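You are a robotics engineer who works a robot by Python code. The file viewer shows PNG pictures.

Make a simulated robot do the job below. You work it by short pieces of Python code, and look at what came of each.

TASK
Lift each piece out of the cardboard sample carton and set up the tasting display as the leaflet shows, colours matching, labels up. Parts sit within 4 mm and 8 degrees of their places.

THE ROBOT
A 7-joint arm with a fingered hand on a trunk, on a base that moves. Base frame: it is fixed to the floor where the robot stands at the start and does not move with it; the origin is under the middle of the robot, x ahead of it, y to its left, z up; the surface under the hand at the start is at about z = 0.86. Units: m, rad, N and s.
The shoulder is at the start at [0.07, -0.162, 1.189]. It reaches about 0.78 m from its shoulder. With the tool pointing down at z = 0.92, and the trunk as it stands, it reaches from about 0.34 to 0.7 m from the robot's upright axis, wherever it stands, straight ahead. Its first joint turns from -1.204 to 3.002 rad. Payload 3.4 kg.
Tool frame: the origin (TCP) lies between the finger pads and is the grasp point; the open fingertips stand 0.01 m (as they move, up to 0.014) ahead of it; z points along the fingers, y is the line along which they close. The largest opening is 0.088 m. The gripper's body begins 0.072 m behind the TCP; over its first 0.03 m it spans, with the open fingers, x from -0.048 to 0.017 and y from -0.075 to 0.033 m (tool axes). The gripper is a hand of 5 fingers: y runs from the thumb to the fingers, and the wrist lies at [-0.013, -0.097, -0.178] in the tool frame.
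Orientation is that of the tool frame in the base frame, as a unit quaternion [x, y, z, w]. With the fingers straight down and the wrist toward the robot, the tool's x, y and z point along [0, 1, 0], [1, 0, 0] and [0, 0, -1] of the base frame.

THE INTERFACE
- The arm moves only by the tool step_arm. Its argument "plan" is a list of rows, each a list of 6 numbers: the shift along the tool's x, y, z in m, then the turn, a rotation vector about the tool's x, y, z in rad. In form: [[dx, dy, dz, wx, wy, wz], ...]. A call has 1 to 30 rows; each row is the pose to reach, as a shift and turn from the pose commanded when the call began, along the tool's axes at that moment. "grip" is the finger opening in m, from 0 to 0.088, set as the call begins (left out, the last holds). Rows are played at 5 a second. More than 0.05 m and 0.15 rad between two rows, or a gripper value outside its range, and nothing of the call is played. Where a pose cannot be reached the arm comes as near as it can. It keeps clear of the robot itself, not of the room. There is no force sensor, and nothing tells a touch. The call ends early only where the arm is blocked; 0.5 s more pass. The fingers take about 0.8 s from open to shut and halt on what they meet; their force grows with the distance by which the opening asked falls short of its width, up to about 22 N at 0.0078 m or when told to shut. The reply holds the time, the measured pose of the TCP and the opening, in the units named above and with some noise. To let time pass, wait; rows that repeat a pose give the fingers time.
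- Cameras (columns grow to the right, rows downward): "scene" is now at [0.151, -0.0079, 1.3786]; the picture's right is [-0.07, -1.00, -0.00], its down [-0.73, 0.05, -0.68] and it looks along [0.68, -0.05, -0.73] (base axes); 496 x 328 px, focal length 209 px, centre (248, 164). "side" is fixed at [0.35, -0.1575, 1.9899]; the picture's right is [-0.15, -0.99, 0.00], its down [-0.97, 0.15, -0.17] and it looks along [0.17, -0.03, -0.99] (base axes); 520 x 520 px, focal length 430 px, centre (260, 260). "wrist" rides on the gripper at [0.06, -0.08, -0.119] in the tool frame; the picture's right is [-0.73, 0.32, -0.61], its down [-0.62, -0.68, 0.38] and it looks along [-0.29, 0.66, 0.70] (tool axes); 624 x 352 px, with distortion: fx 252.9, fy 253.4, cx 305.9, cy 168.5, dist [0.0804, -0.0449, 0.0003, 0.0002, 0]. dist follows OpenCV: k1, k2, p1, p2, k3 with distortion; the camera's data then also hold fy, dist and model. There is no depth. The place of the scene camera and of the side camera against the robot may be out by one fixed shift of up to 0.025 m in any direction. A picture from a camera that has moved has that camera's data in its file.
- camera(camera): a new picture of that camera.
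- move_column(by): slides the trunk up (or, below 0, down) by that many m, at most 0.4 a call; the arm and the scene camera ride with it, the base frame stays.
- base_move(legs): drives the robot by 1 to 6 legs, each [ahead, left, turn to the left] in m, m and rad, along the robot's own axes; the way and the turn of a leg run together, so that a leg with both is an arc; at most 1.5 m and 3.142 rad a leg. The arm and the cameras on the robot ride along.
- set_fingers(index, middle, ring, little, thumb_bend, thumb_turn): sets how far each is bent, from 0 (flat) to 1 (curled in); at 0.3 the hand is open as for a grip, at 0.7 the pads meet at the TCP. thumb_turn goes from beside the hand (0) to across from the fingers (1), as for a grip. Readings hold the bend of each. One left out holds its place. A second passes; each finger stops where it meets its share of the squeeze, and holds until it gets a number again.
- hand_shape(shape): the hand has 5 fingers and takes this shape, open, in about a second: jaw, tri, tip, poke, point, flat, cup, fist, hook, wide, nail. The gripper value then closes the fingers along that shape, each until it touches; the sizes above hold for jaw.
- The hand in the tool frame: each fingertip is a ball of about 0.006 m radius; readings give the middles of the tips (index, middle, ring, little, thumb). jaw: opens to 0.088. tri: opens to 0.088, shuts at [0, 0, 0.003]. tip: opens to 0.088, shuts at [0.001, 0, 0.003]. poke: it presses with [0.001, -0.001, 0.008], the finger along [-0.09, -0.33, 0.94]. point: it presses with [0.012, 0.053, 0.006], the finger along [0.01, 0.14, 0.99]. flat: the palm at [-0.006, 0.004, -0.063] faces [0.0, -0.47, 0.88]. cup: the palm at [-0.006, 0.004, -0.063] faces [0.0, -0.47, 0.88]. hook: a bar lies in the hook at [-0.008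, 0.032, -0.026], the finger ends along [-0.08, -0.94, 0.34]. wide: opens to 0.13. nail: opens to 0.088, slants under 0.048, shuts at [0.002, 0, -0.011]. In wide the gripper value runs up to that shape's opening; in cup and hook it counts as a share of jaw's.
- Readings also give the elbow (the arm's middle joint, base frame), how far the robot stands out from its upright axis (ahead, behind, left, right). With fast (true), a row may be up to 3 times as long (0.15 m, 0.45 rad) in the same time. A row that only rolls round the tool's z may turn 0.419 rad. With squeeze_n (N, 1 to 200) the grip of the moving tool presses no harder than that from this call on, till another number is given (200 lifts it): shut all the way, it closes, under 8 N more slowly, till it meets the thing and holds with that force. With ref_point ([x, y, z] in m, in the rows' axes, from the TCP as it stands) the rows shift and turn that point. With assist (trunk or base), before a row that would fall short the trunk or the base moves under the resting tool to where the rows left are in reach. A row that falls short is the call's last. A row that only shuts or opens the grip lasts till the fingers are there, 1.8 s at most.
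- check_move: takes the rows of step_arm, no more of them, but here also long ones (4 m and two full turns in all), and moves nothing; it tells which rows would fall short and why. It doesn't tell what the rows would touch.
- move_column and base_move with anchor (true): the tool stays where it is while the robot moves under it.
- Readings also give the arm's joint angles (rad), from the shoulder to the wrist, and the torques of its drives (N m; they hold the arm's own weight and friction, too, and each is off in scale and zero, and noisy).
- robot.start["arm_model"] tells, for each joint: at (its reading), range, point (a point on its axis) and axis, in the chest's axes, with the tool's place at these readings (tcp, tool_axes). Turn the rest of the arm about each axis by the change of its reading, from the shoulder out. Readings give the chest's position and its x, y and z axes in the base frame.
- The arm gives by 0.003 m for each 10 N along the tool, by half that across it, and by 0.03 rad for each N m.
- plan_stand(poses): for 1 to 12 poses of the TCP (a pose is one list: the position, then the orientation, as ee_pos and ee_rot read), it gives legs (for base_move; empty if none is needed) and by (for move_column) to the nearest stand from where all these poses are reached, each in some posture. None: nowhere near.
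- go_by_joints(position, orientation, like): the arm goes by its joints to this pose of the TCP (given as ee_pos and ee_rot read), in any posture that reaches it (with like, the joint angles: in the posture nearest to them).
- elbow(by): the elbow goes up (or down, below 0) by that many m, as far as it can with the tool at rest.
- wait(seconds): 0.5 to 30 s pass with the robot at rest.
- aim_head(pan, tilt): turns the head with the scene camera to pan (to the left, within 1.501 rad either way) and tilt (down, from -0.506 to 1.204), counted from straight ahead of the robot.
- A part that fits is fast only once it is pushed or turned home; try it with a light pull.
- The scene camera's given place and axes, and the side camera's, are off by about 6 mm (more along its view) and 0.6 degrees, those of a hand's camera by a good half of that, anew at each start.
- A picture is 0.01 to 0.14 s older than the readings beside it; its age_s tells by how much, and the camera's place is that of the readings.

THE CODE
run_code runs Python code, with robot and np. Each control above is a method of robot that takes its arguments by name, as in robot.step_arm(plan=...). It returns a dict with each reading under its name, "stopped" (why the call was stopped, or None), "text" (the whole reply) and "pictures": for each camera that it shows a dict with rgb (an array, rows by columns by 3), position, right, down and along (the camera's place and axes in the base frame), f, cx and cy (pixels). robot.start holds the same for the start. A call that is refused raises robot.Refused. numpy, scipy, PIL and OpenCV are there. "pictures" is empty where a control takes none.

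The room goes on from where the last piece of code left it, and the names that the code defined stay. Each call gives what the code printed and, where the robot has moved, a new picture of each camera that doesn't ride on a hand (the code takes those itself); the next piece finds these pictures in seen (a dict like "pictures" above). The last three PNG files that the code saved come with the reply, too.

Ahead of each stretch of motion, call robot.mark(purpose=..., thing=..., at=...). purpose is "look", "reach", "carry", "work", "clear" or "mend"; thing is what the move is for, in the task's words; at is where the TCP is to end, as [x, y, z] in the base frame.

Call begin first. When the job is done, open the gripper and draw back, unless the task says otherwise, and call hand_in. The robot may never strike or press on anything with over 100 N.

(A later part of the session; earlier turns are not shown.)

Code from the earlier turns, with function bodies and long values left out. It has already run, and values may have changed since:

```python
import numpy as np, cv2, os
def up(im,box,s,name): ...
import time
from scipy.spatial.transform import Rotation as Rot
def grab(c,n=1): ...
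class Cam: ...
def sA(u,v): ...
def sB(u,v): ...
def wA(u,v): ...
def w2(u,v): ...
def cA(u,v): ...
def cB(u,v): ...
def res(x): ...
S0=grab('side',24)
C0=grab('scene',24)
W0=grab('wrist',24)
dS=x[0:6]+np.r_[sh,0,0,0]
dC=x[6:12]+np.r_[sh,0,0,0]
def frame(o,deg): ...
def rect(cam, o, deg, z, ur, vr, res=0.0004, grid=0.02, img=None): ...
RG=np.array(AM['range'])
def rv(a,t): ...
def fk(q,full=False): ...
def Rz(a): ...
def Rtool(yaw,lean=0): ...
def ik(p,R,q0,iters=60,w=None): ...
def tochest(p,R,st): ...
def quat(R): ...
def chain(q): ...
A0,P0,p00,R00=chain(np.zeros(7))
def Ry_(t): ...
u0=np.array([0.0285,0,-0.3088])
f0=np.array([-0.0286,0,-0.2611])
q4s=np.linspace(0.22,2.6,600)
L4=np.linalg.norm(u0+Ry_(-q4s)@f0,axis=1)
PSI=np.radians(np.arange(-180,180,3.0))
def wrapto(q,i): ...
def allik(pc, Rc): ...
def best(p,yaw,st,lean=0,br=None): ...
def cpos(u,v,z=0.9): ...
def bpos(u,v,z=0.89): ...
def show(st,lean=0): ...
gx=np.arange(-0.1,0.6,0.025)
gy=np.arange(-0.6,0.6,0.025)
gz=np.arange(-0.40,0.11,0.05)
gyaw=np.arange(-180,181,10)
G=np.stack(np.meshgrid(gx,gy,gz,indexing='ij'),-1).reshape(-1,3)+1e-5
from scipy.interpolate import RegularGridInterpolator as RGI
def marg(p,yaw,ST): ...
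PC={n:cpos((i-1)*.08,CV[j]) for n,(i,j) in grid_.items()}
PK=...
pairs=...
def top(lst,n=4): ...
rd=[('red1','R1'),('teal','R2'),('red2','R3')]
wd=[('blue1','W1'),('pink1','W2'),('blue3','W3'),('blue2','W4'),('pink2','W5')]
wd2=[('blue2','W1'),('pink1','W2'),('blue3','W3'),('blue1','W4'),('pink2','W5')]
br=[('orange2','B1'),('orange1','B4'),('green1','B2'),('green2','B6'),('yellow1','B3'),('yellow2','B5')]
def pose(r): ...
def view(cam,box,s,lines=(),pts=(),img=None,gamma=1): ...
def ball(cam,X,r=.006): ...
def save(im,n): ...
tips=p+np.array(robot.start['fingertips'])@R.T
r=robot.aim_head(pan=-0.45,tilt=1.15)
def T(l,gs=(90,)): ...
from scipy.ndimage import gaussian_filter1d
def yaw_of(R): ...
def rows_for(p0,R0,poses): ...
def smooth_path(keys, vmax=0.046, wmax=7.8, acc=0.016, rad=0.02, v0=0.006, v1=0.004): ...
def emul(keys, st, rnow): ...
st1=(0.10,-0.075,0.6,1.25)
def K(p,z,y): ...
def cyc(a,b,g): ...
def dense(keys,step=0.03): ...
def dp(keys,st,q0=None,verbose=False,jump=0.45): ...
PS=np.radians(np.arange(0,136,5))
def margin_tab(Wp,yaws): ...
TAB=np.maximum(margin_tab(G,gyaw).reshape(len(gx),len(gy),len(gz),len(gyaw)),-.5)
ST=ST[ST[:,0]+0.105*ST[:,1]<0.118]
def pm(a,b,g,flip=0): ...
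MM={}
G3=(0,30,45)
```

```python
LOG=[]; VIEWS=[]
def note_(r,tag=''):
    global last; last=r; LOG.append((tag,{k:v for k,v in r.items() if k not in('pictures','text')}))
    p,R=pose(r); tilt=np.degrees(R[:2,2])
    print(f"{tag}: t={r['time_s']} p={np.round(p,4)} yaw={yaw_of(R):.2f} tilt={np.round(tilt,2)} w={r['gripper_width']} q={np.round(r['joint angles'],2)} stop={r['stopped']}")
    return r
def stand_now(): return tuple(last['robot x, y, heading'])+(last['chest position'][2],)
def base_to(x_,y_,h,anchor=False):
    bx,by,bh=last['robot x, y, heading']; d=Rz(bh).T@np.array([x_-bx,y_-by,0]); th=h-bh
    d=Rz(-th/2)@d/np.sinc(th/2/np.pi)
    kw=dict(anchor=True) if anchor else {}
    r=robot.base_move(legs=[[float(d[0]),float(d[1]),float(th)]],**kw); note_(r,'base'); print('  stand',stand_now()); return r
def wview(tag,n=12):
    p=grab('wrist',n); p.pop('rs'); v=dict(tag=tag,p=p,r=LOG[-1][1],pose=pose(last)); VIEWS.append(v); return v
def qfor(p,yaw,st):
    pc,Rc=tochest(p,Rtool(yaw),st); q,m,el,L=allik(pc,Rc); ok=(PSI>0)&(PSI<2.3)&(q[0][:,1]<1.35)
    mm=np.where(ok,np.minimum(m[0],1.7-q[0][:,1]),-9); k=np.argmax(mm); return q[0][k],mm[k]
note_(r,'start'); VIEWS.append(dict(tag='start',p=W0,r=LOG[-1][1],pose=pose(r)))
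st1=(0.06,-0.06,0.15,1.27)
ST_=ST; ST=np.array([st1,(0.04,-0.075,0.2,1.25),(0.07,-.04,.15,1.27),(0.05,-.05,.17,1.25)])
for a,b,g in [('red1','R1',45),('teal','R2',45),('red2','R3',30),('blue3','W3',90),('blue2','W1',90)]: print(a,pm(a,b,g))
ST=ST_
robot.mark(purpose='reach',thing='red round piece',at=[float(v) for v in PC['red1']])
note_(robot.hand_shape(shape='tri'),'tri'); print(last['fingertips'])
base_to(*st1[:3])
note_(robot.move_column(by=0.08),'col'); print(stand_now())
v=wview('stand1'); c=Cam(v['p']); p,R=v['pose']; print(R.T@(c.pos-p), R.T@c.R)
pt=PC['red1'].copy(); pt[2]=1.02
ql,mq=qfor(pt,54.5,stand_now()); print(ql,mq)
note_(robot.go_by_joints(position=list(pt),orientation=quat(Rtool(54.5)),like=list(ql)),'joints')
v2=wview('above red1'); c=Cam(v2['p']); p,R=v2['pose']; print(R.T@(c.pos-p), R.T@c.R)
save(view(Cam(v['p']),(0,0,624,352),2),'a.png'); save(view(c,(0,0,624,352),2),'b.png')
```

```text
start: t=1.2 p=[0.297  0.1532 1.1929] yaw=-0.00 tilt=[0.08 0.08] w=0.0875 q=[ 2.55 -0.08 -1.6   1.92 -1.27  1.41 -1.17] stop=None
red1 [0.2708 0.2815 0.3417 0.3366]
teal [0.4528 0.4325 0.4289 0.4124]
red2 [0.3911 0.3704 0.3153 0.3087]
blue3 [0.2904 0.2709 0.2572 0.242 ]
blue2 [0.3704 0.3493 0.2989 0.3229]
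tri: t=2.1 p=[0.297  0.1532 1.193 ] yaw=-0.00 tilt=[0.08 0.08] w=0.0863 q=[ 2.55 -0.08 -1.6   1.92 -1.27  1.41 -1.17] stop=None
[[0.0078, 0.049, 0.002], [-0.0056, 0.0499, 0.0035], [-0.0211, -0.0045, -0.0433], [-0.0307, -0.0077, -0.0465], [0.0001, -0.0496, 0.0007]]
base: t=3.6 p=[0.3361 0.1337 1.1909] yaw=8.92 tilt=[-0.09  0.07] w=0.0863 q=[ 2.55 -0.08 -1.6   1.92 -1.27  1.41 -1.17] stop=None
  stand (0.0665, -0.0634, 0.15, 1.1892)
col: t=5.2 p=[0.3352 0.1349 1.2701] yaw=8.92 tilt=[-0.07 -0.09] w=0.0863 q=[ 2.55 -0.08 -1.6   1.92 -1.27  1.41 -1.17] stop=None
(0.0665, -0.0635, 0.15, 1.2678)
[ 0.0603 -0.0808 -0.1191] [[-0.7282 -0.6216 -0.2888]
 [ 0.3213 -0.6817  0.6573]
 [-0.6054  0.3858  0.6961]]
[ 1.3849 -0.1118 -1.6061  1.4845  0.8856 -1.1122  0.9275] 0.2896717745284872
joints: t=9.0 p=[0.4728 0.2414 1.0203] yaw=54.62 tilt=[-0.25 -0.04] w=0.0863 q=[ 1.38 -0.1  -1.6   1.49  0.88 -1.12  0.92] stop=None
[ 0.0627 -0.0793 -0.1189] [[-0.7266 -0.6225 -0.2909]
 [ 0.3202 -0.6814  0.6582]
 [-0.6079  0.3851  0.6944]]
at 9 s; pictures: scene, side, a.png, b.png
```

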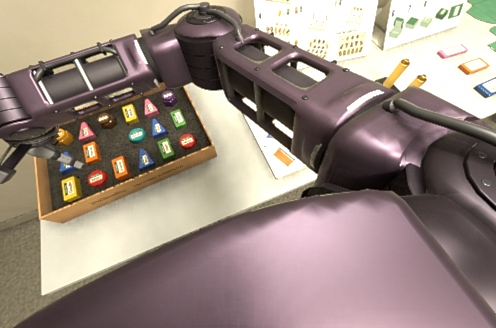

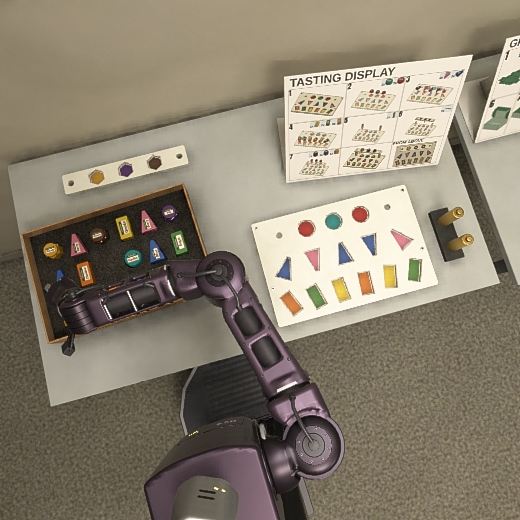

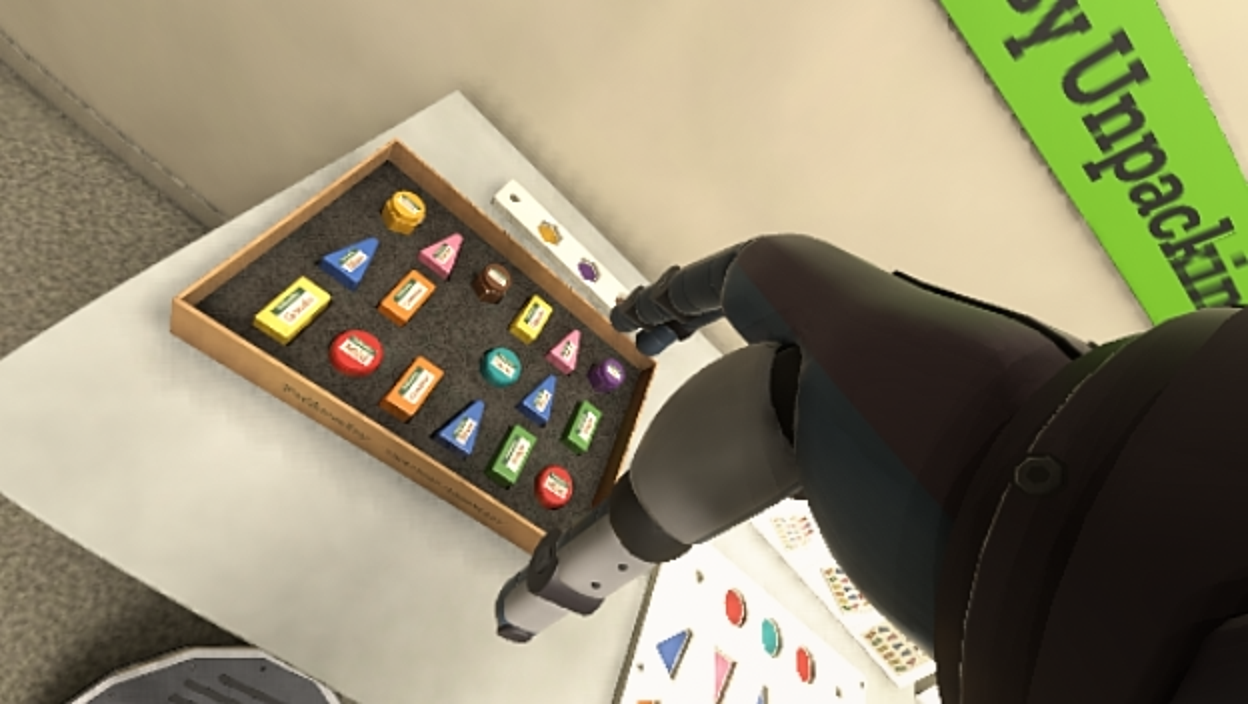

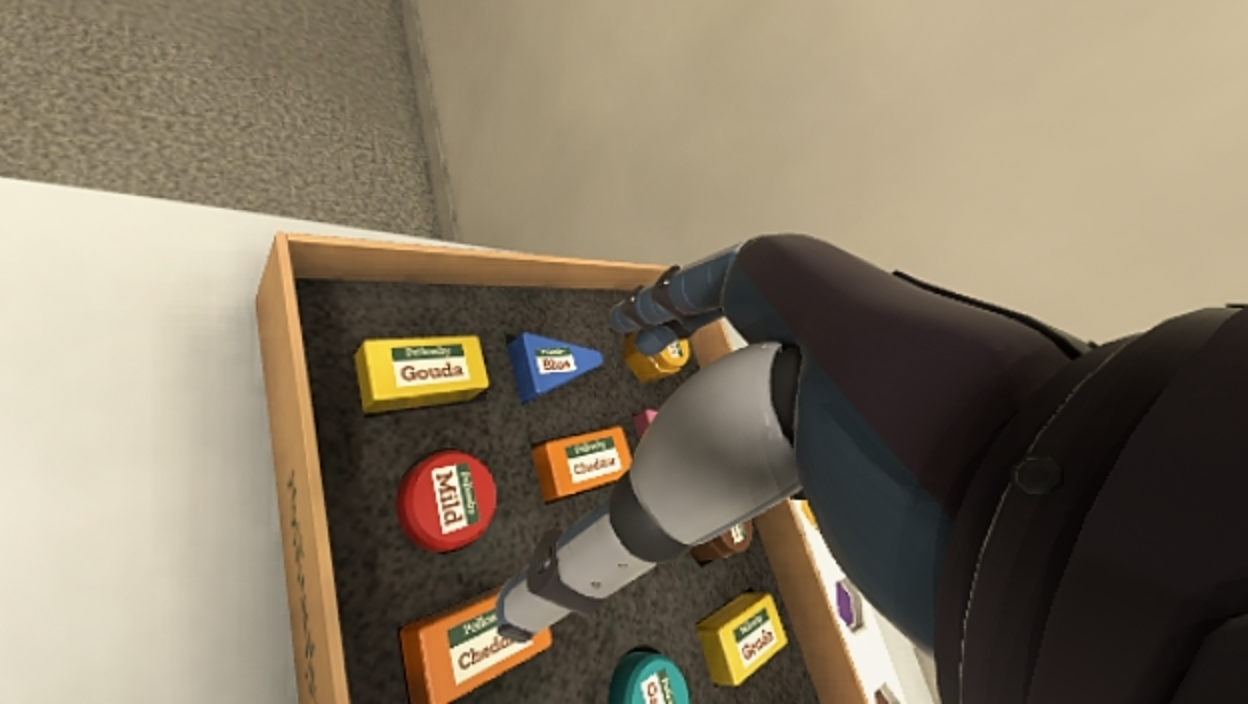

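```python
def fkw(r):
    p,R=fk(np.array(r['joint angles'])); B=Rot.from_matrix(np.array(r['chest axes']).T).as_matrix(); return np.array(r['chest position'])+B@p,B@R
print(pt)
for v in VIEWS:
    c=Cam(v['p']); p,R=v['pose']; pf,Rf=fkw(v['r'])
    print(v['tag'],'ee',p,'fk-ee',(pf-p)*1e3,'cam in ee',R.T@(c.pos-p)*1e3,'cam in fk',Rf.T@(c.pos-pf)*1e3, 'rot',np.degrees(Rot.from_matrix(R.T@Rf).as_rotvec()))
c=Cam(v2['p'])
save(view(c,(150,130,340,290),7),'a.png')
save(view(c,(180,250,420,352),6),'b.png')
```

```text
[0.4717 0.2419 1.02  ]
start ee [0.297  0.1532 1.1929] fk-ee [-0.2572 -0.271  -0.2643] cam in ee [  59.9652  -80.1348 -116.8288] cam in fk [  60.0722  -79.9712 -117.1126] rot [ 0.06   -0.0991 -0.0273]
stand1 ee [0.3352 0.1349 1.2701] fk-ee [-0.6416 -0.8697 -0.152 ] cam in ee [  60.2767  -80.7842 -119.0558] cam in fk [  60.893   -80.3123 -119.0836] rot [0.0524 0.0498 0.1763]
above red1 ee [0.4728 0.2414 1.0203] fk-ee [-1.2477  0.9723  0.1196] cam in ee [  62.6687  -79.3235 -118.853 ] cam in fk [  60.9178  -79.1641 -118.9785] rot [-0.1281 -0.0592  0.0343]
at 9 s; pictures: a.png, b.png
```

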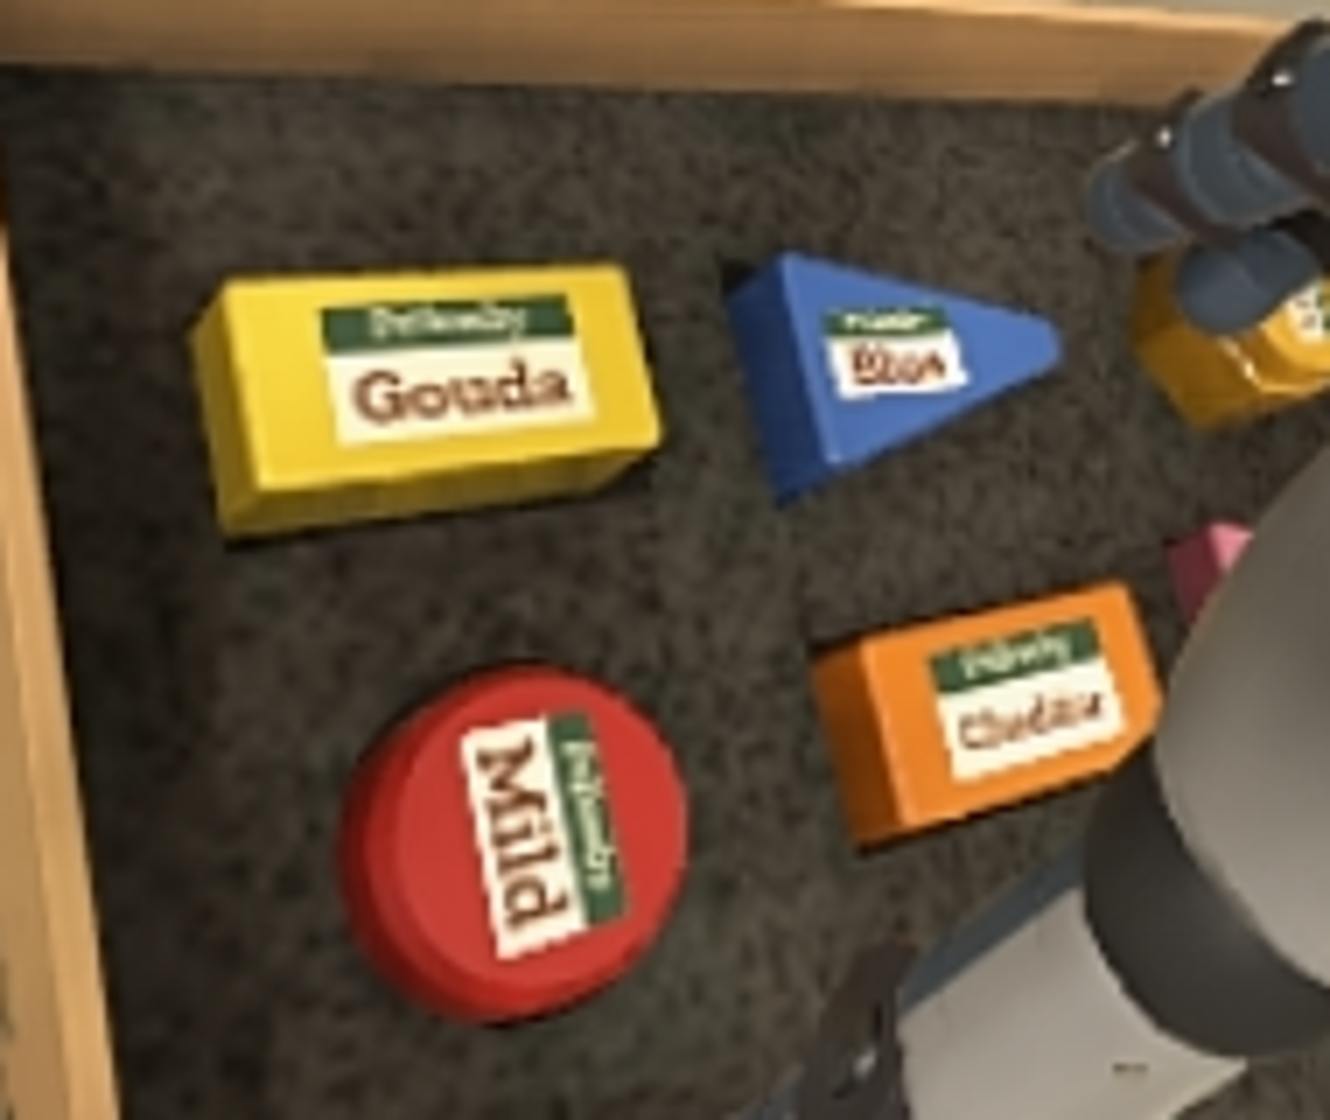

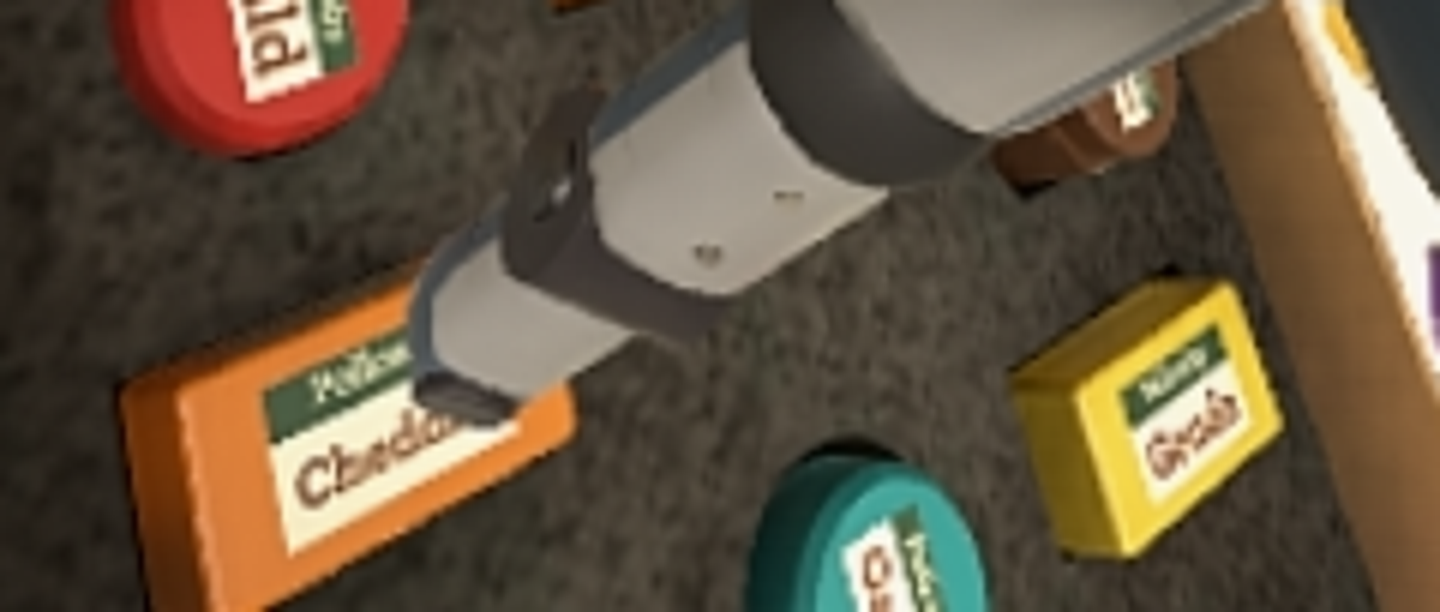

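```python
from scipy.ndimage import map_coordinates, gaussian_filter
HUE=dict(yellow=52,orange=27,red=3,pink=337,blue=222,green=108,teal=174,amber=40,brown=18,purple=282)
def colname(n): return n.rstrip('0123456789')
KIND=dict(yellow='bar',orange='bar',green='bar',pink='wedge',blue='wedge',red='round',teal='round',amber='jar',brown='jar',purple='jar')
SHP=dict(bL=.058,bW=.030,bLL=.036,bLW=.020,wL=.056,wB=.040,wT=.008,wLL=.024,wLW=.015,wLo=-.009,rR=.0225,rc=.0035,rcz=.0035,rLL=.029,rLW=.017,bev=.001)
def seg(a,b,step,trim=0.0012):
    a=np.array(a,float);b=np.array(b,float); L=np.linalg.norm(b-a); n=step
    t=np.linspace(trim/L,1-trim/L,n); return a+(b-a)*t[:,None],np.tile((b-a)/L,(n,1))
def poly_of(kind,S):
    if kind=='bar': a,b=S['bL']/2,S['bW']/2; return np.array([[a,b],[-a,b],[-a,-b],[a,-b]])
    if kind=='wedge': a=S['wL']/2; return np.array([[a,S['wT']/2],[-a,S['wB']/2],[-a,-S['wB']/2],[a,-S['wT']/2]])
    if kind=='jar': t=np.radians(np.arange(6)*60+30); return S['jA']/2/np.cos(np.pi/6)*np.stack([np.cos(t),np.sin(t)],1)
def label_of(kind,S):
    if kind=='bar': a,b,o=S['bLL']/2,S['bLW']/2,0
    elif kind=='wedge': a,b,o=S['wLL']/2,S['wLW']/2,S['wLo']
    elif kind=='round': a,b,o=S['rLW']/2,S['rLL']/2,0
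    else: a,b,o=S['jLW']/2,S['jLL']/2,0
    return np.array([[o+a,b],[o-a,b],[o-a,-b],[o+a,-b]])
# edge types: 0 silhouette (piece inside), 1 crease, 2 label border.  Returns points, tangents, an inner reference point
def edges(kind,S,cl,depth=0.012,bottom=False,cl0=None):
    # cl: camera in the piece frame; cl0 fixes which edges are seen
    cl0=cl if cl0 is None else cl0; P_=[];T_=[];I_=[];Y=[]
    def add(pt,ref,ty):
        P_.append(pt[0]);T_.append(pt[1]);I_.append(np.broadcast_to(ref,pt[0].shape)); Y.append(np.full(len(pt[0]),ty))
    lb=label_of(kind,S)
    for i in range(4): add(seg(np.r_[lb[i],0],np.r_[lb[(i+1)%4],0],8),np.r_[lb.mean(0),0],2)
    if kind in('bar','wedge'):
        pg=poly_of(kind,S); n=len(pg); bv=S['bev']*.3; fr=[]
        for i in range(n):
            a,b=pg[i],pg[(i+1)%n]; e=(b-a)/np.linalg.norm(b-a); nn=np.array([e[1],-e[0]]); fr.append((cl0[:2]-a)@nn>0)
            k=(16,8,16,8)[i] if not(kind=='wedge' and i==3) else 3
            add(seg(np.r_[a-nn*bv,-bv],np.r_[b-nn*bv,-bv],k,.0018),np.zeros(3),1 if fr[-1] else 0)
            if bottom and fr[-1]: add(seg(np.r_[a+nn*-bv,-depth+bv],np.r_[b+nn*-bv,-depth+bv],k,.0018),np.array([0,0,-depth/2]),3)
        for i in range(n):
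            if fr[i]!=fr[i-1]:
                a=pg[i]*(1-.0004/np.linalg.norm(pg[i])); add(seg(np.r_[a,-.001],np.r_[a,-depth],6),np.array([0,0,-depth/2]),0)
    elif kind=='round':
        R_,c_,cz=S['rR'],S['rc'],S['rcz']; a0=np.arctan2(cl0[1],cl0[0])
        def arc(r,z,t0,t1,n,ty,ref):
            t=a0+np.radians(np.linspace(t0,t1,n)); add((np.stack([r*np.cos(t),r*np.sin(t),np.full(n,z)],1),np.stack([-np.sin(t),np.cos(t),np.zeros(n)],1)),ref,ty)
        el=np.arctan2(cl0[2],np.hypot(cl0[0],cl0[1])); k=np.tan(el)*c_/cz
        lim=180 if k>=1 else np.degrees(np.arccos(-k))
        arc(R_,-cz,88,min(lim,180)-3,14,0,np.array([0,0,-cz])); arc(R_,-cz,-88,-min(lim,180)+3,14,0,np.array([0,0,-cz]))
        if lim<172: arc(R_-c_,0,lim+4,356-lim,8,0,np.zeros(3))
        arc(R_-c_,0,-70,70,14,1,np.zeros(3)); arc(R_,-cz,-60,60,12,1,np.zeros(3))
        d=np.hypot(cl[0],cl[1]); a1=np.arctan2(cl[1],cl[0])
        for sg in (1,-1):
            t=a1+sg*np.arccos(min(R_/d,1)); a=R_*np.array([np.cos(t),np.sin(t)]); add(seg(np.r_[a,-cz],np.r_[a,-depth+(cz if bottom else 0)],5),np.array([0,0,-depth/2]),0)
        if bottom: arc(R_,-depth+cz,-65,65,16,3,np.array([0,0,-depth/2]))
    return np.concatenate(P_),np.concatenate(T_),np.concatenate(I_),np.concatenate(Y)
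def samp(img,uv):
    uv=(uv-.5).astype(np.float32); sh_=uv.shape[:-1]
    return cv2.remap(img,uv[...,0].reshape(sh_[0],-1),uv[...,1].reshape(sh_[0],-1),cv2.INTER_CUBIC,borderMode=cv2.BORDER_REPLICATE).reshape(sh_+(3,))
def hsv(c):
    h=cv2.cvtColor(np.clip(c,0,255).astype(np.float32).reshape(-1,1,3)/255,cv2.COLOR_RGB2HSV); return h.reshape(c.shape)
def iscol(c,name,tol=16):
    h=hsv(c); d=np.abs((h[...,0]-HUE[name]+180)%360-180); return (d<tol)&(h[...,1]>(.3 if name in('pink','green','brown','purple') else .45))&(h[...,2]>.1)
def search(img,uv,nrm,rng,gate=None,mask=None,minmag=6):
    ts=np.arange(-rng-2,rng+2.01,.25); tg=np.stack([-nrm[:,1],nrm[:,0]],1)
    pr=np.mean([samp(img,uv[:,None]+ts[None,:,None]*nrm[:,None]+k*tg[:,None]) for k in (-.8,0,.8)],0)
    g=np.linalg.norm(gaussian_filter1d(pr,1.6,axis=1,order=1),axis=-1)*4
    pk=(g[:,8:-8]>=g[:,7:-9])&(g[:,8:-8]>g[:,9:-7])&(g[:,8:-8]>minmag)
    if gate is not None: pk&=gate(pr[:,2:-14],pr[:,14:-2])
    sc=np.where(pk,np.sqrt(g[:,8:-8])*np.exp(-.5*(ts[8:-8]/(rng*.8))**2),0); k=sc.argmax(1)+8; ok=sc.max(1)>0; i=np.arange(len(uv))
    a,b,c_=g[i,k-1],g[i,k],g[i,k+1]; t=ts[k]+.25*np.clip(.5*(a-c_)/(a-2*b+c_-1e-9),-1,1)
    out=uv+t[:,None]*nrm; H,W_=img.shape[:2]; ok&=(out[:,0]>2)&(out[:,0]<W_-2)&(out[:,1]>2)&(out[:,1]<H-2)
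    if mask is not None: ok&=~mask[np.clip(out[:,1].astype(int),0,H-1),np.clip(out[:,0].astype(int),0,W_-1)]
    return out,ok
def normals(cam,X,T,I):
    uv=cam.proj(X); t=cam.proj(X+T*1e-4)-uv; t/=np.linalg.norm(t,axis=1,keepdims=True)+1e-12; n=np.stack([t[:,1],-t[:,0]],1)
    s=np.sign(((uv-cam.proj(I))*n).sum(1)); return uv,n*s[:,None]
def piece_gate(col,Y):
    def gate(i,o):
        ci,co=iscol(i,col),iscol(o,col); y=Y[:,None]
        return np.where((y==0)|(y==3),ci&~(co&(o.max(-1)>.6*i.max(-1))),np.where(y==1,ci&co,co&~ci))
    return gate
def poseM(x):  # x: position, yaw, tilt about x and y
    return np.array(x[:3]),Rot.from_rotvec([x[4],x[5],0] if len(x)>4 else [0,0,0]).as_matrix()@Rz(x[3])
# hand mask from two views with different backgrounds
a_,b_=VIEWS[1]['p']['f32'],VIEWS[2]['p']['f32']
MOPEN=np.zeros((352,624),np.uint8)
cv2.fillPoly(MOPEN,[np.array([(302,160),(312,143),(334,129),(365,117),(385,112),(410,117),(624,140),(624,352),(462,352),(440,305),(400,253),(352,276),(335,286),(303,303),(297,308),(272,316),(262,324),(248,320),(244,300),(262,276),(270,262),(301,246),(313,222),(330,195),(344,183),(322,181),(314,170)])],1); MOPEN=MOPEN>0
MOPENJ=MOPEN.copy(); MOPENJ[150:195,325:390]=True
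MOUNT0=(np.array([.0605,-.080,-.1188]),Rot.from_matrix(np.mean([v['pose'][1].T@Cam(v['p']).R for v in VIEWS],0)).as_matrix())
def toolest(v):
    p,R=v['pose']; pf,Rf=fkw(v['r']); c=Cam(v['p']); Rc=c.R@MOUNT0[1].T; pc=c.pos-Rf@MOUNT0[0]
    return .4*p+.4*pf+.2*pc,Rot.from_matrix([R,Rf,Rc]).mean().as_matrix()
def wcam(v,mount,d=np.zeros(6),tp=None):
    p,R=toolest(v) if tp is None else tp; c=Cam(v['p']) if 'cam' not in v else v['cam']; v['cam']=c
    import copy; c=copy.copy(c); R=Rot.from_rotvec(d[3:]).as_matrix()@R
    c.pos=p+d[:3]+R@(MOUNT0[0]+mount[:3]); c.R=R@Rot.from_rotvec(mount[3:6]).as_matrix()@MOUNT0[1]; return c
PP={n:np.r_[PC[n][:2],.903 if KIND[colname(n)]=='round' else .905,np.radians(9.5)] for n in PC if KIND[colname(n)]!='jar'}
def outline(n,x,S,depth=0):
    k=KIND[colname(n)]; p,R=poseM(x); L_=[]
    lb=label_of(k,S); L_.append(np.c_[np.r_[lb,lb[:1]],np.zeros(5)])
    t=np.linspace(0,2*np.pi,50); ci=lambda r,z:np.stack([r*np.cos(t),r*np.sin(t),np.full(50,z)],1)
    if k=='round':
        L_+=[ci(S['rR']-S['rc'],0),ci(S['rR'],-S['rcz'])]
        if depth: L_.append(ci(S['rR'],-depth))
    else:
        pg=poly_of(k,S); pg=np.r_[pg,pg[:1]]; z0=-S['jH'] if k=='jar' else 0; L_.append(np.c_[pg,np.full(len(pg),z0)])
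        if k=='jar': L_.append(ci(S['jR'],0))
        if depth: L_.append(np.c_[pg,np.full(len(pg),-depth)]); L_+=[np.array([np.r_[a,z0],np.r_[a,-depth]]) for a in pg]
    return [l@R.T+p for l in L_]
c=wcam(VIEWS[2],np.zeros(6))
save(view(c,(150,130,420,352),4.5,sum([outline(n,PP[n],SHP) for n in PP],[])),'a.png')
c=wcam(VIEWS[0],np.zeros(6))
save(view(c,(120,50,340,230),6,sum([outline(n,PP[n],SHP) for n in PP],[])),'b.png')
```

```text
at 9 s; pictures: a.png, b.png
```

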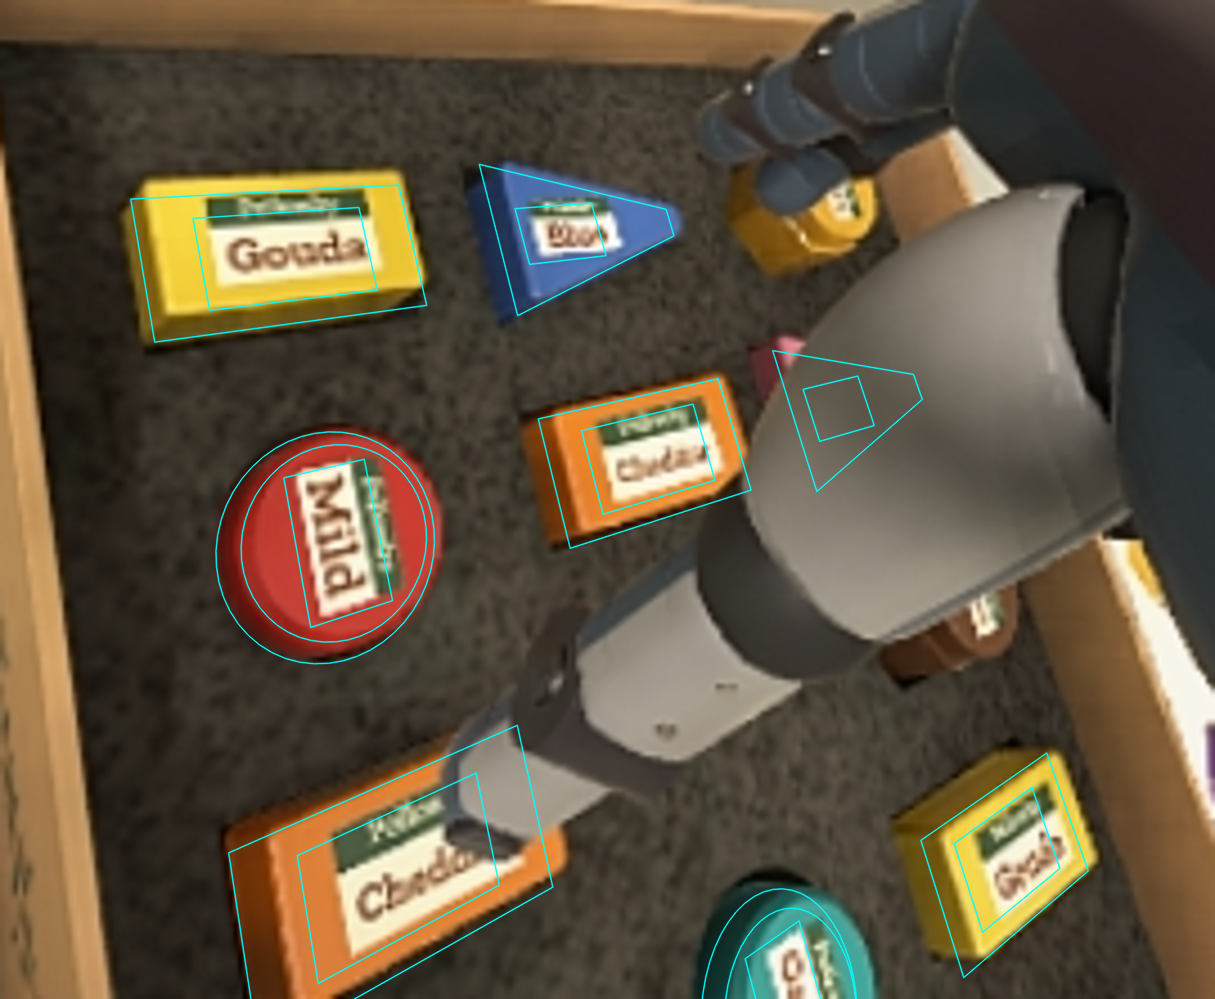

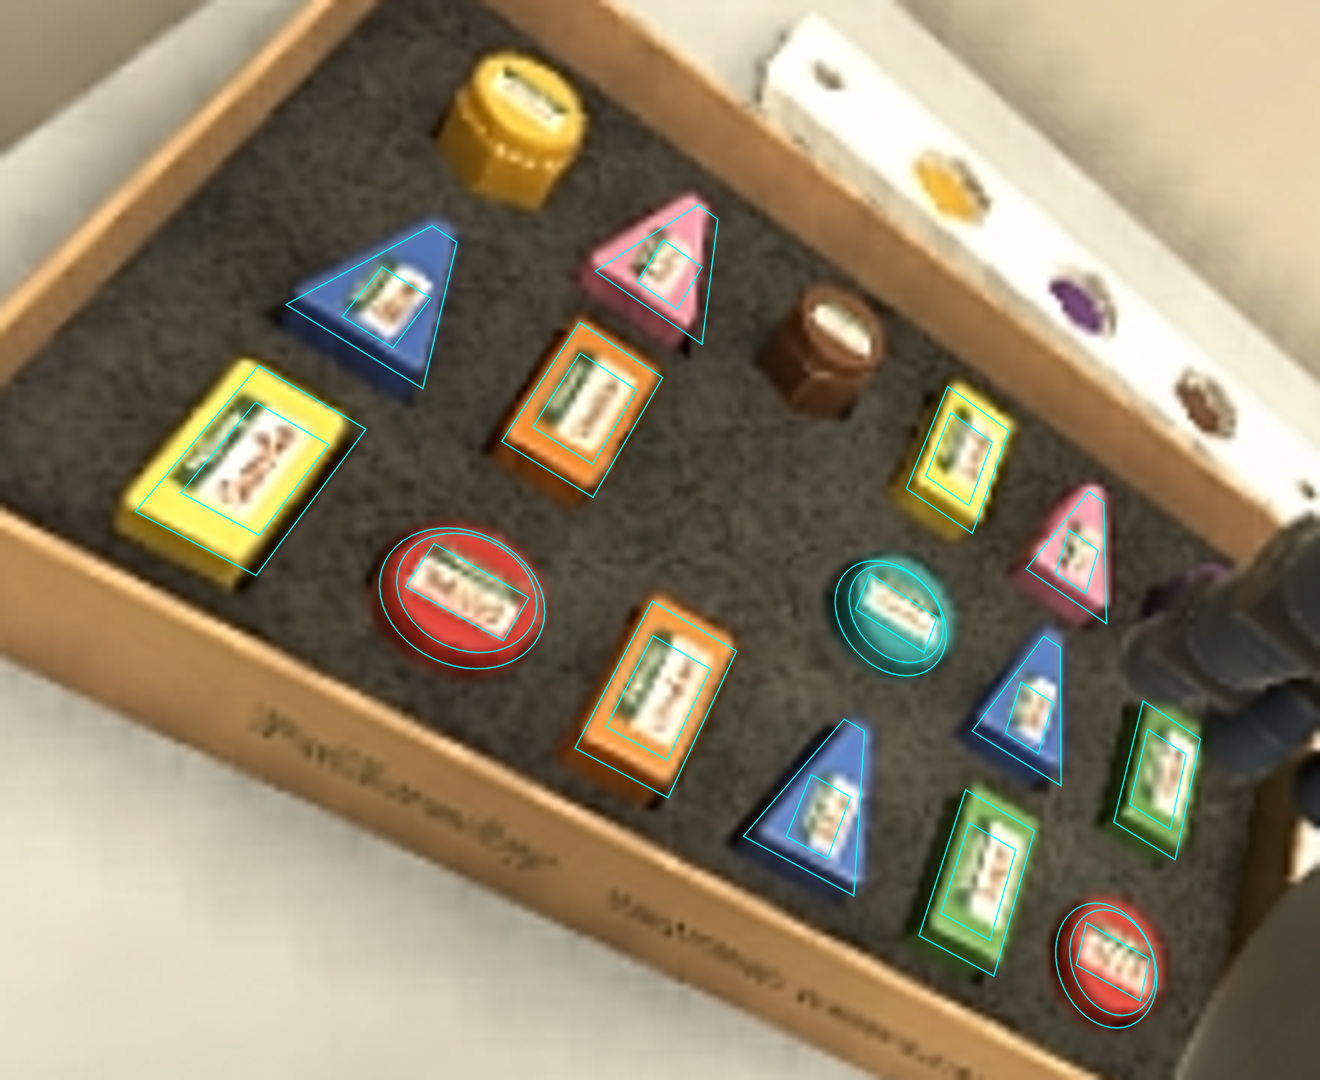

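```python
class BA:
    def __init__(s): s.v={}; s.prior={}
    def add(s,k,val,sig,mean=None):
        val=np.atleast_1d(np.array(val,float)); s.v[k]=val.copy(); s.prior[k]=(val.copy() if mean is None else np.atleast_1d(np.array(mean,float)),np.broadcast_to(np.array(sig,float),val.shape).copy())
    def step(s,blocks,free=None,c=1.0):
        keys=[k for k in s.v if (free is None or k in free)]; off={};n=0
        for k in keys: off[k]=n; n+=len(s.v[k])
        H=np.zeros((n,n)); g=np.zeros(n); rr=[]
        for k in keys:
            m,sg=s.prior[k]; i=np.arange(off[k],off[k]+len(m)); H[i,i]+=1/sg**2; g[i]+=(s.v[k]-m)/sg**2
        for f,ks,sig in blocks:
            r0=f(s.v); rr.append(r0)
            if len(r0)==0: continue
            w=1/(1+(r0/(c*.5))**2)/sig**2; J=[];ix=[]
            for k in ks:
                if k not in off: continue
                for j in range(len(s.v[k])):
                    o=s.v[k][j]; s.v[k][j]=o+1e-5; J.append((f(s.v)-r0)/1e-5); s.v[k][j]=o; ix.append(off[k]+j)
            if not ix: continue
            J=np.array(J); ix=np.array(ix); H[np.ix_(ix,ix)]+=(J*w)@J.T; g[ix]+=(J*w)@r0
        Cv=np.linalg.inv(H); d=-Cv@g
        for k in keys: s.v[k]+=d[off[k]:off[k]+len(s.v[k])]
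        sd=np.sqrt(np.diag(Cv)); s.sd={k:sd[off[k]:off[k]+len(s.v[k])] for k in keys}
        return rr
B=BA(); B.add('mount',np.zeros(6),[.003]*3+[.005]*3)
SK=dict(bar=['bL','bW','bLL','bLW'],wedge=['wL','wB','wT','wLL','wLW','wLo'],round=['rR','rc','rcz','rLL','rLW'])
for k,ks in SK.items(): B.add('S'+k,[SHP[a] for a in ks],.002); B.add('z'+k,.905,.006)
def shp(V):
    S=dict(SHP)
    for k,ks in SK.items(): S.update(zip(ks,V['S'+k]))
    return S
for n in PP: B.add(n,[PP[n][0],PP[n][1],PP[n][3]],[.005,.005,.03])
CAMS={}
def add_wview(i,mask):
    v=VIEWS[i]; v['tp']=toolest(v); B.add('d%d'%i,np.zeros(6),[.0006]*3+[.0015]*3)
    CAMS[i]=(lambda V,v=v,i=i:wcam(v,V['mount'],V['d%d'%i],v['tp']),['mount','d%d'%i],v['p']['f32'].astype(np.float32),mask)
for i in range(3): add_wview(i,MOPENJ if i==0 else MOPEN)
B.add('side',dS,[.02]*3+[.01]*3); CAMS['s']=(lambda V,c=Cam(S0):c.moved(V['side']),['side'],S0['f32'].astype(np.float32),None)
B.add('scene',dC,[.02]*3+[.01]*3); CAMS['c']=(lambda V,c=Cam(C0):c.moved(V['scene']),['scene'],C0['f32'].astype(np.float32),None)
def piece_block(ck,n,rng,posef,pkeys,sig=.6,bottom=False,depthf=None,lab=True):
    camf,cks,img,mask=CAMS[ck]; col=colname(n); kind=KIND[col]
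    cam=camf(B.v); p,R=posef(B.v); cl0=R.T@(cam.pos-p)
    def model(V):
        cam=camf(V); p,R=posef(V); P_,T_,I_,Y=edges(kind,shp(V),R.T@(cam.pos-p),depth=.012 if depthf is None else depthf(V),bottom=bottom,cl0=cl0); return cam,P_@R.T+p,T_@R.T,I_@R.T+p,Y
    cam,X,T_,I_,Y=model(B.v)
    if ((X-cam.pos)@cam.R[:,2]).min()<.03: return None
    uv,nr=normals(cam,X,T_,I_); ob,ok=search(img,uv,nr,rng,piece_gate(col,Y),mask)
    if not lab: ok&=Y!=2
    if ok.sum()<8: return None
    def f(V):
        cam,X,_,_,_=model(V); return ((cam.proj(X[ok])-ob[ok])*nr[ok]).sum(1)
    f.ob=ob[ok]; f.ck=ck; f.n=n; f.Y=Y[ok]
    return (f,cks+pkeys+['S'+kind],sig)
def cpose(n):
    k=KIND[colname(n)]; return (lambda V:poseM([V[n][0],V[n][1],V['z'+k][0],V[n][2]])),[n,'z'+k]
def carton_blocks(cks,rng,names=None):
    bl=[piece_block(ck,n,rng if ck not in('s','c') else min(rng,2),*cpose(n),sig=.6 if ck not in('s','c') else 1.) for ck in cks for n in (names or PP)]
    return [b for b in bl if b]
t0=time.time(); B.v['mount'][:3]=[0,0,.002]
for rng,free in ((6,['mount']),(5,['mount','side','scene']),(4,None),(3,None),(2,None),(1.5,None)):
    bl=carton_blocks([0,1,2,'s','c'],rng)
    for it in range(2): rr=B.step(bl,free,c=max(1,rng/2))
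    a=np.concatenate(rr); print(rng,len(a),np.median(np.abs(a)),B.v['mount']*1e3,time.time()-t0)
for k in B.v: print(k,B.v[k],B.sd[k]*1e3)
def ppose(n): return np.array([B.v[n][0],B.v[n][1],B.v['z'+KIND[colname(n)]][0],B.v[n][2]])
save(view(CAMS[2][0](B.v),(150,130,420,352),4.5,sum([outline(n,ppose(n),shp(B.v),.017) for n in PP],[])),'a.png')
save(view(CAMS[0][0](B.v),(120,50,340,230),6,sum([outline(n,ppose(n),shp(B.v)) for n in PP],[])),'b.png')
```

```text
6 3752 0.7537700316894711 [-0.7065 -1.3729  4.5559 -3.6139  1.5435  2.0516] 1.8032150268554688
5 3760 0.6923429718404108 [-0.9533 -1.8595  5.0306 -4.5092  1.5648  1.5931] 4.4347124099731445
4 3741 0.30700769250847787 [ 3.6204 -1.5009  0.1351  0.0789 -3.5468  2.9928] 10.526109457015991
3 3807 0.2473847345590853 [ 4.1659 -1.4451 -0.066   0.4794 -3.9399  3.5341] 16.880310535430908
2 3752 0.2276805236543171 [ 4.1529 -1.4417 -0.0474  0.4479 -3.5274  3.902 ] 22.812821626663208
1.5 3629 0.20975485494626922 [ 4.1269 -1.6259  0.0301  0.0771 -3.6386  3.8206] 28.878376722335815
mount [ 0.0041 -0.0016  0.      0.0001 -0.0036  0.0038] [1.0123 1.0639 2.2872 1.9484 1.8314 2.9308]
Sbar [0.0571 0.0293 0.036  0.0198] [0.2316 0.117  0.2009 0.147 ]
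zbar [0.9052] [2.3425]
Swedge [ 0.0534  0.0375  0.0077  0.0314  0.015  -0.0118] [0.4854 0.3226 0.3971 0.3289 0.2962 0.2949]
zwedge [0.9056] [2.366]
Sround [0.0211 0.0019 0.0018 0.0283 0.0177] [0.0977 0.1434 0.247  0.2058 0.2144]
zround [0.9034] [2.3544]
pink1 [0.6297 0.2726 0.1671] [ 1.2693  1.0988 13.2375]
yellow2 [0.6526 0.1477 0.1606] [1.266  1.1846 5.5878]
pink2 [0.6628 0.09   0.1672] [ 1.4534  1.3198 15.8505]
blue1 [0.5427 0.3164 0.1526] [1.0562 0.938  6.1982]
orange2 [0.5506 0.2567 0.1641] [1.0176 0.9311 4.9247]
teal [0.5717 0.1347 0.1605] [ 1.1312  1.0652 18.4267]
blue2 [0.5822 0.0774 0.15  ] [ 1.2298  1.1686 11.6345]
green2 [0.5927 0.0131 0.1467] [ 1.3335  1.3231 17.5106]
yellow1 [0.46   0.3066 0.1699] [0.8934 0.839  4.8883]
red1 [0.4701 0.2433 0.1568] [ 0.9015  0.8428 12.1393]
orange1 [0.4829 0.1845 0.161 ] [0.929  0.8907 5.2356]
blue3 [0.4919 0.121  0.1621] [ 1.0444  0.9958 11.383 ]
green1 [0.5037 0.0613 0.122 ] [ 1.1082  1.1228 15.5582]
red2 [0.5105 0.0032 0.1682] [ 1.2236  1.2045 20.7102]
d0 [ 0.0001 -0.0003 -0.0004 -0.0013  0.0005  0.0001] [0.4873 0.5036 0.4584 1.1851 1.2205 1.0159]
d1 [ 0.0001  0.      0.      0.0005  0.0001 -0.    ] [0.4831 0.4946 0.4965 1.163  1.2099 1.0099]
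d2 [-0.0005  0.      0.0004  0.0007  0.     -0.0004] [0.5533 0.5561 0.5284 1.3105 1.3289 1.0371]
side [-0.0053  0.0043 -0.018   0.0014  0.0119 -0.0039] [6.3862 6.2532 4.9643 5.9575 5.6654 3.3517]
scene [-0.0029  0.0075 -0.0253 -0.0041 -0.0031 -0.0024] [2.4905 2.726  3.1613 3.8981 4.4023 3.7509]
at 9 s; pictures: a.png, b.png
```

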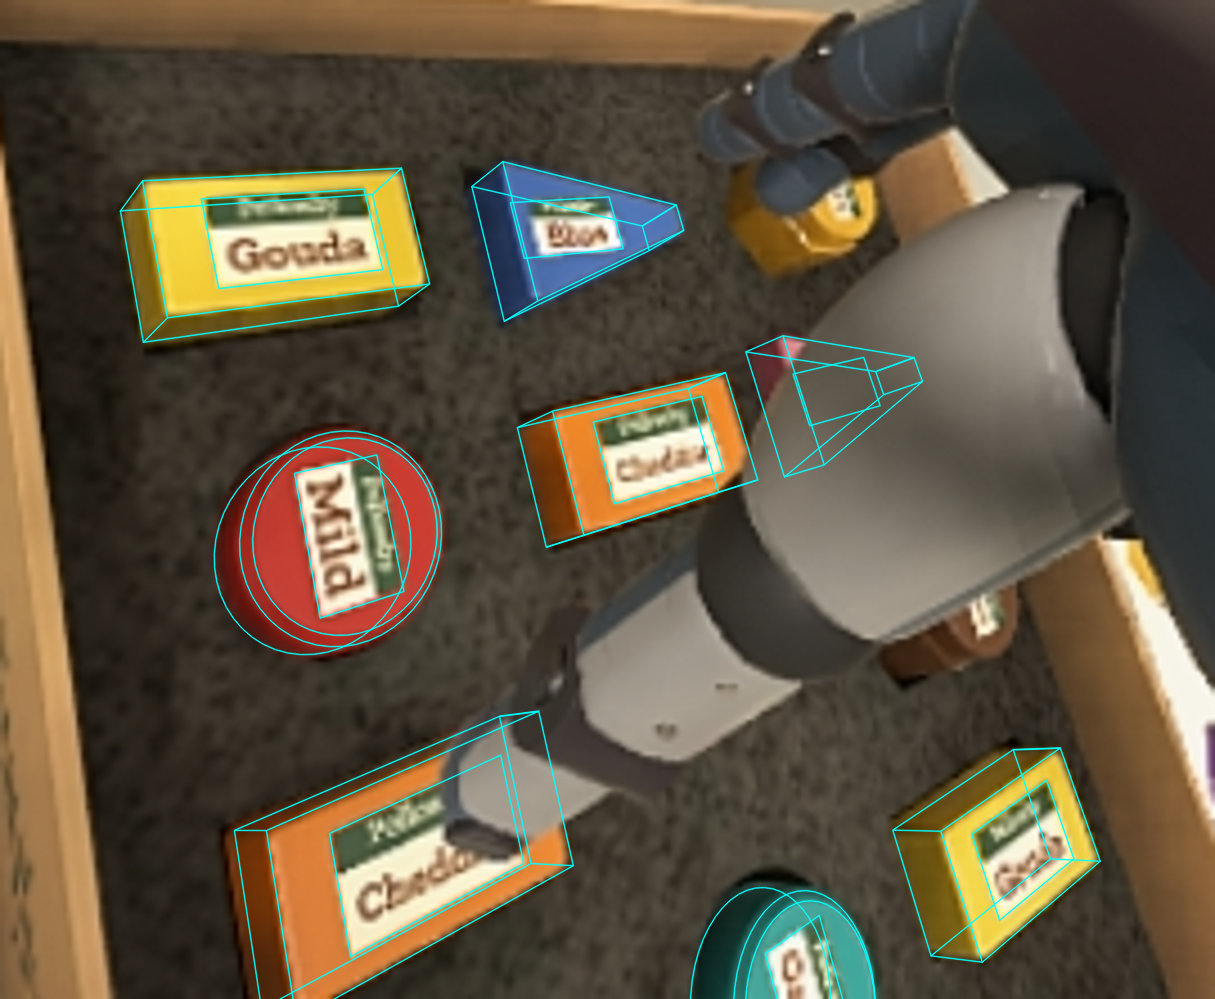

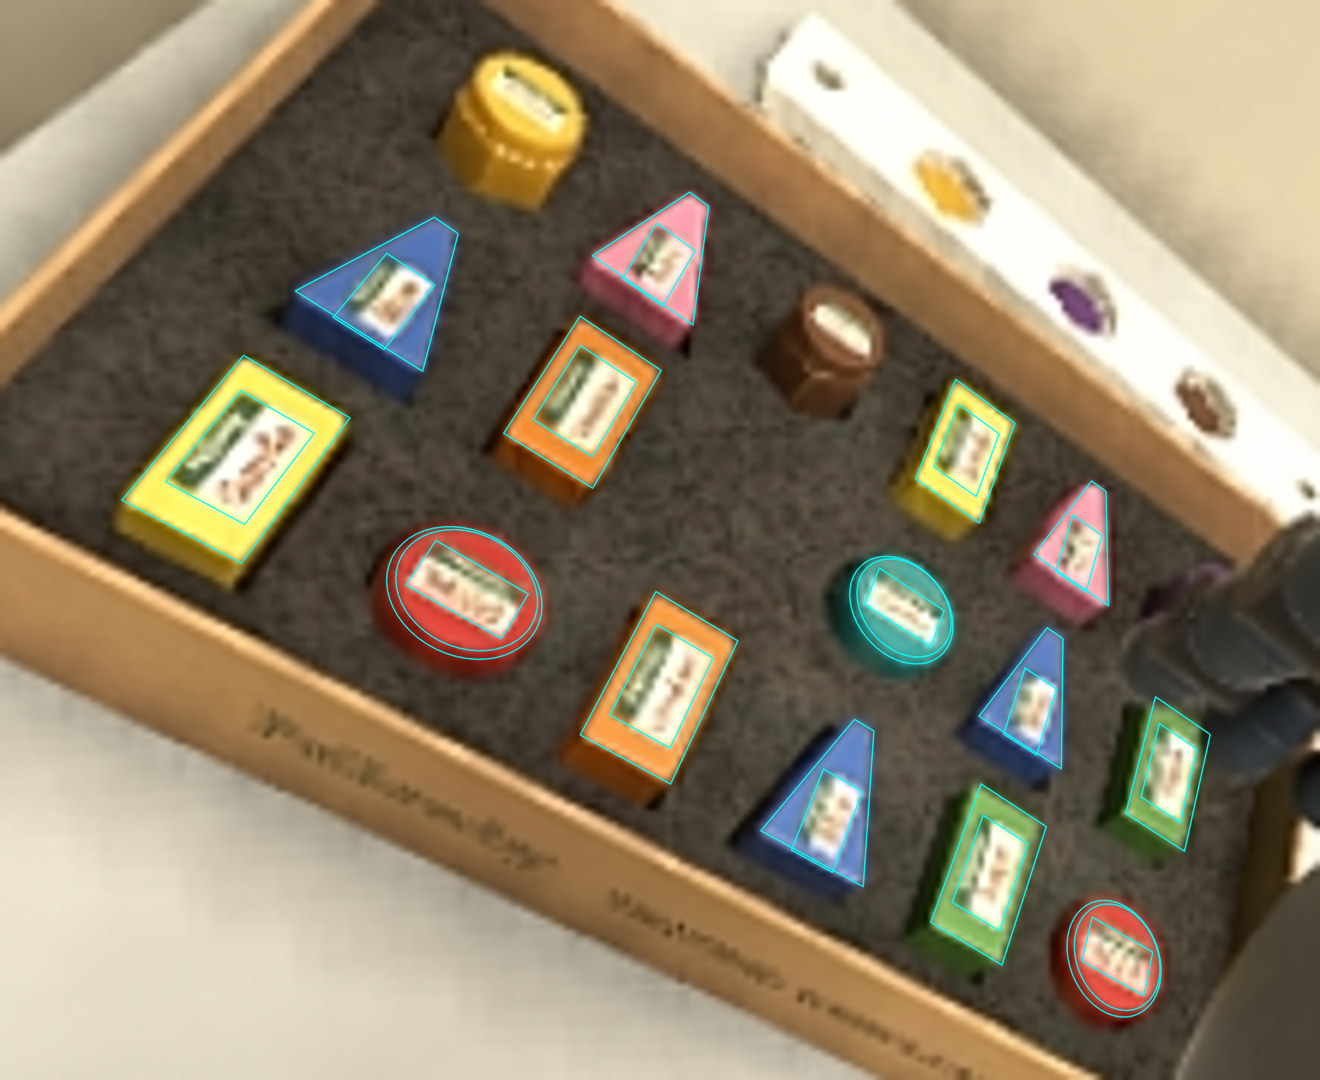

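```python
def islabel(c):
    h=hsv(c); white=(h[...,1]<.3)&(h[...,2]>.55); grn=(h[...,0]>70)&(h[...,0]<175)&(h[...,2]<.6); return white|grn
def piece_gate(col,Y):
    def gate(i,o):
        ci,co=iscol(i,col),iscol(o,col); y=Y[:,None]
        return np.where((y==0)|(y==3),ci&~(co&(o.max(-1)>.6*i.max(-1))),np.where(y==1,ci&co,co&islabel(i)&(~ci|(col=='green'))))
    return gate
B.v['Swedge'][3]=.025; B.v['Swedge'][5]=-.0086; B.v['Sround'][:3]=[.0215,.003,.003]
for rng in (2,1.5,1.2):
    bl=carton_blocks([0,1,2,'s','c'],rng)
    for it in range(2): rr=B.step(bl,None,c=1)
for k in ['mount','Sbar','Swedge','Sround','zbar','zwedge','zround','red1']: print(k,B.v[k],B.sd[k]*1e3)
c=CAMS[2][0](B.v); p,R=VIEWS[2]['tp']; p=p+B.v['d2'][:3]; tips=p+np.array(VIEWS[2]['r']['fingertips'])@R.T
im1=view(c,(290,130,370,195),9,[ball(c,t) for t in tips[:2]],gamma=.6); im2=view(c,(230,260,310,325),9,[ball(c,tips[4])],gamma=.6)
save(np.concatenate([im1,im2],1),'a.png')
save(view(c,(180,205,270,290),12,outline('red1',ppose('red1'),shp(B.v),.014)),'b.png')
c=CAMS['c'][0](B.v); p,R=VIEWS[0]['tp']; tips=p+np.array(VIEWS[0]['r']['fingertips'])@R.T
save(view(c,(20,105,150,240),8,[ball(c,t) for t in tips],gamma=.6),'c.png')
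```

```text
Traceback (most recent call last):
  File "code23", line 12, in <module>
    for it in range(2): rr=B.step(bl,None,c=1)
                           ~~~~~~^^^^^^^^^^^^^
  File "code22", line 13, in step
    r0=f(s.v); rr.append(r0)
  File "code22", line 52, in f
    cam,X,_,_,_=model(V); return ((cam.proj(X[ok])-ob[ok])*nr[ok]).sum(1)
                                            ~^^^^
IndexError: boolean index did not match indexed array along axis 0; size of axis is 104 but size of corresponding boolean axis is 96
at 9 s; pictures: none, as the robot has not moved
```

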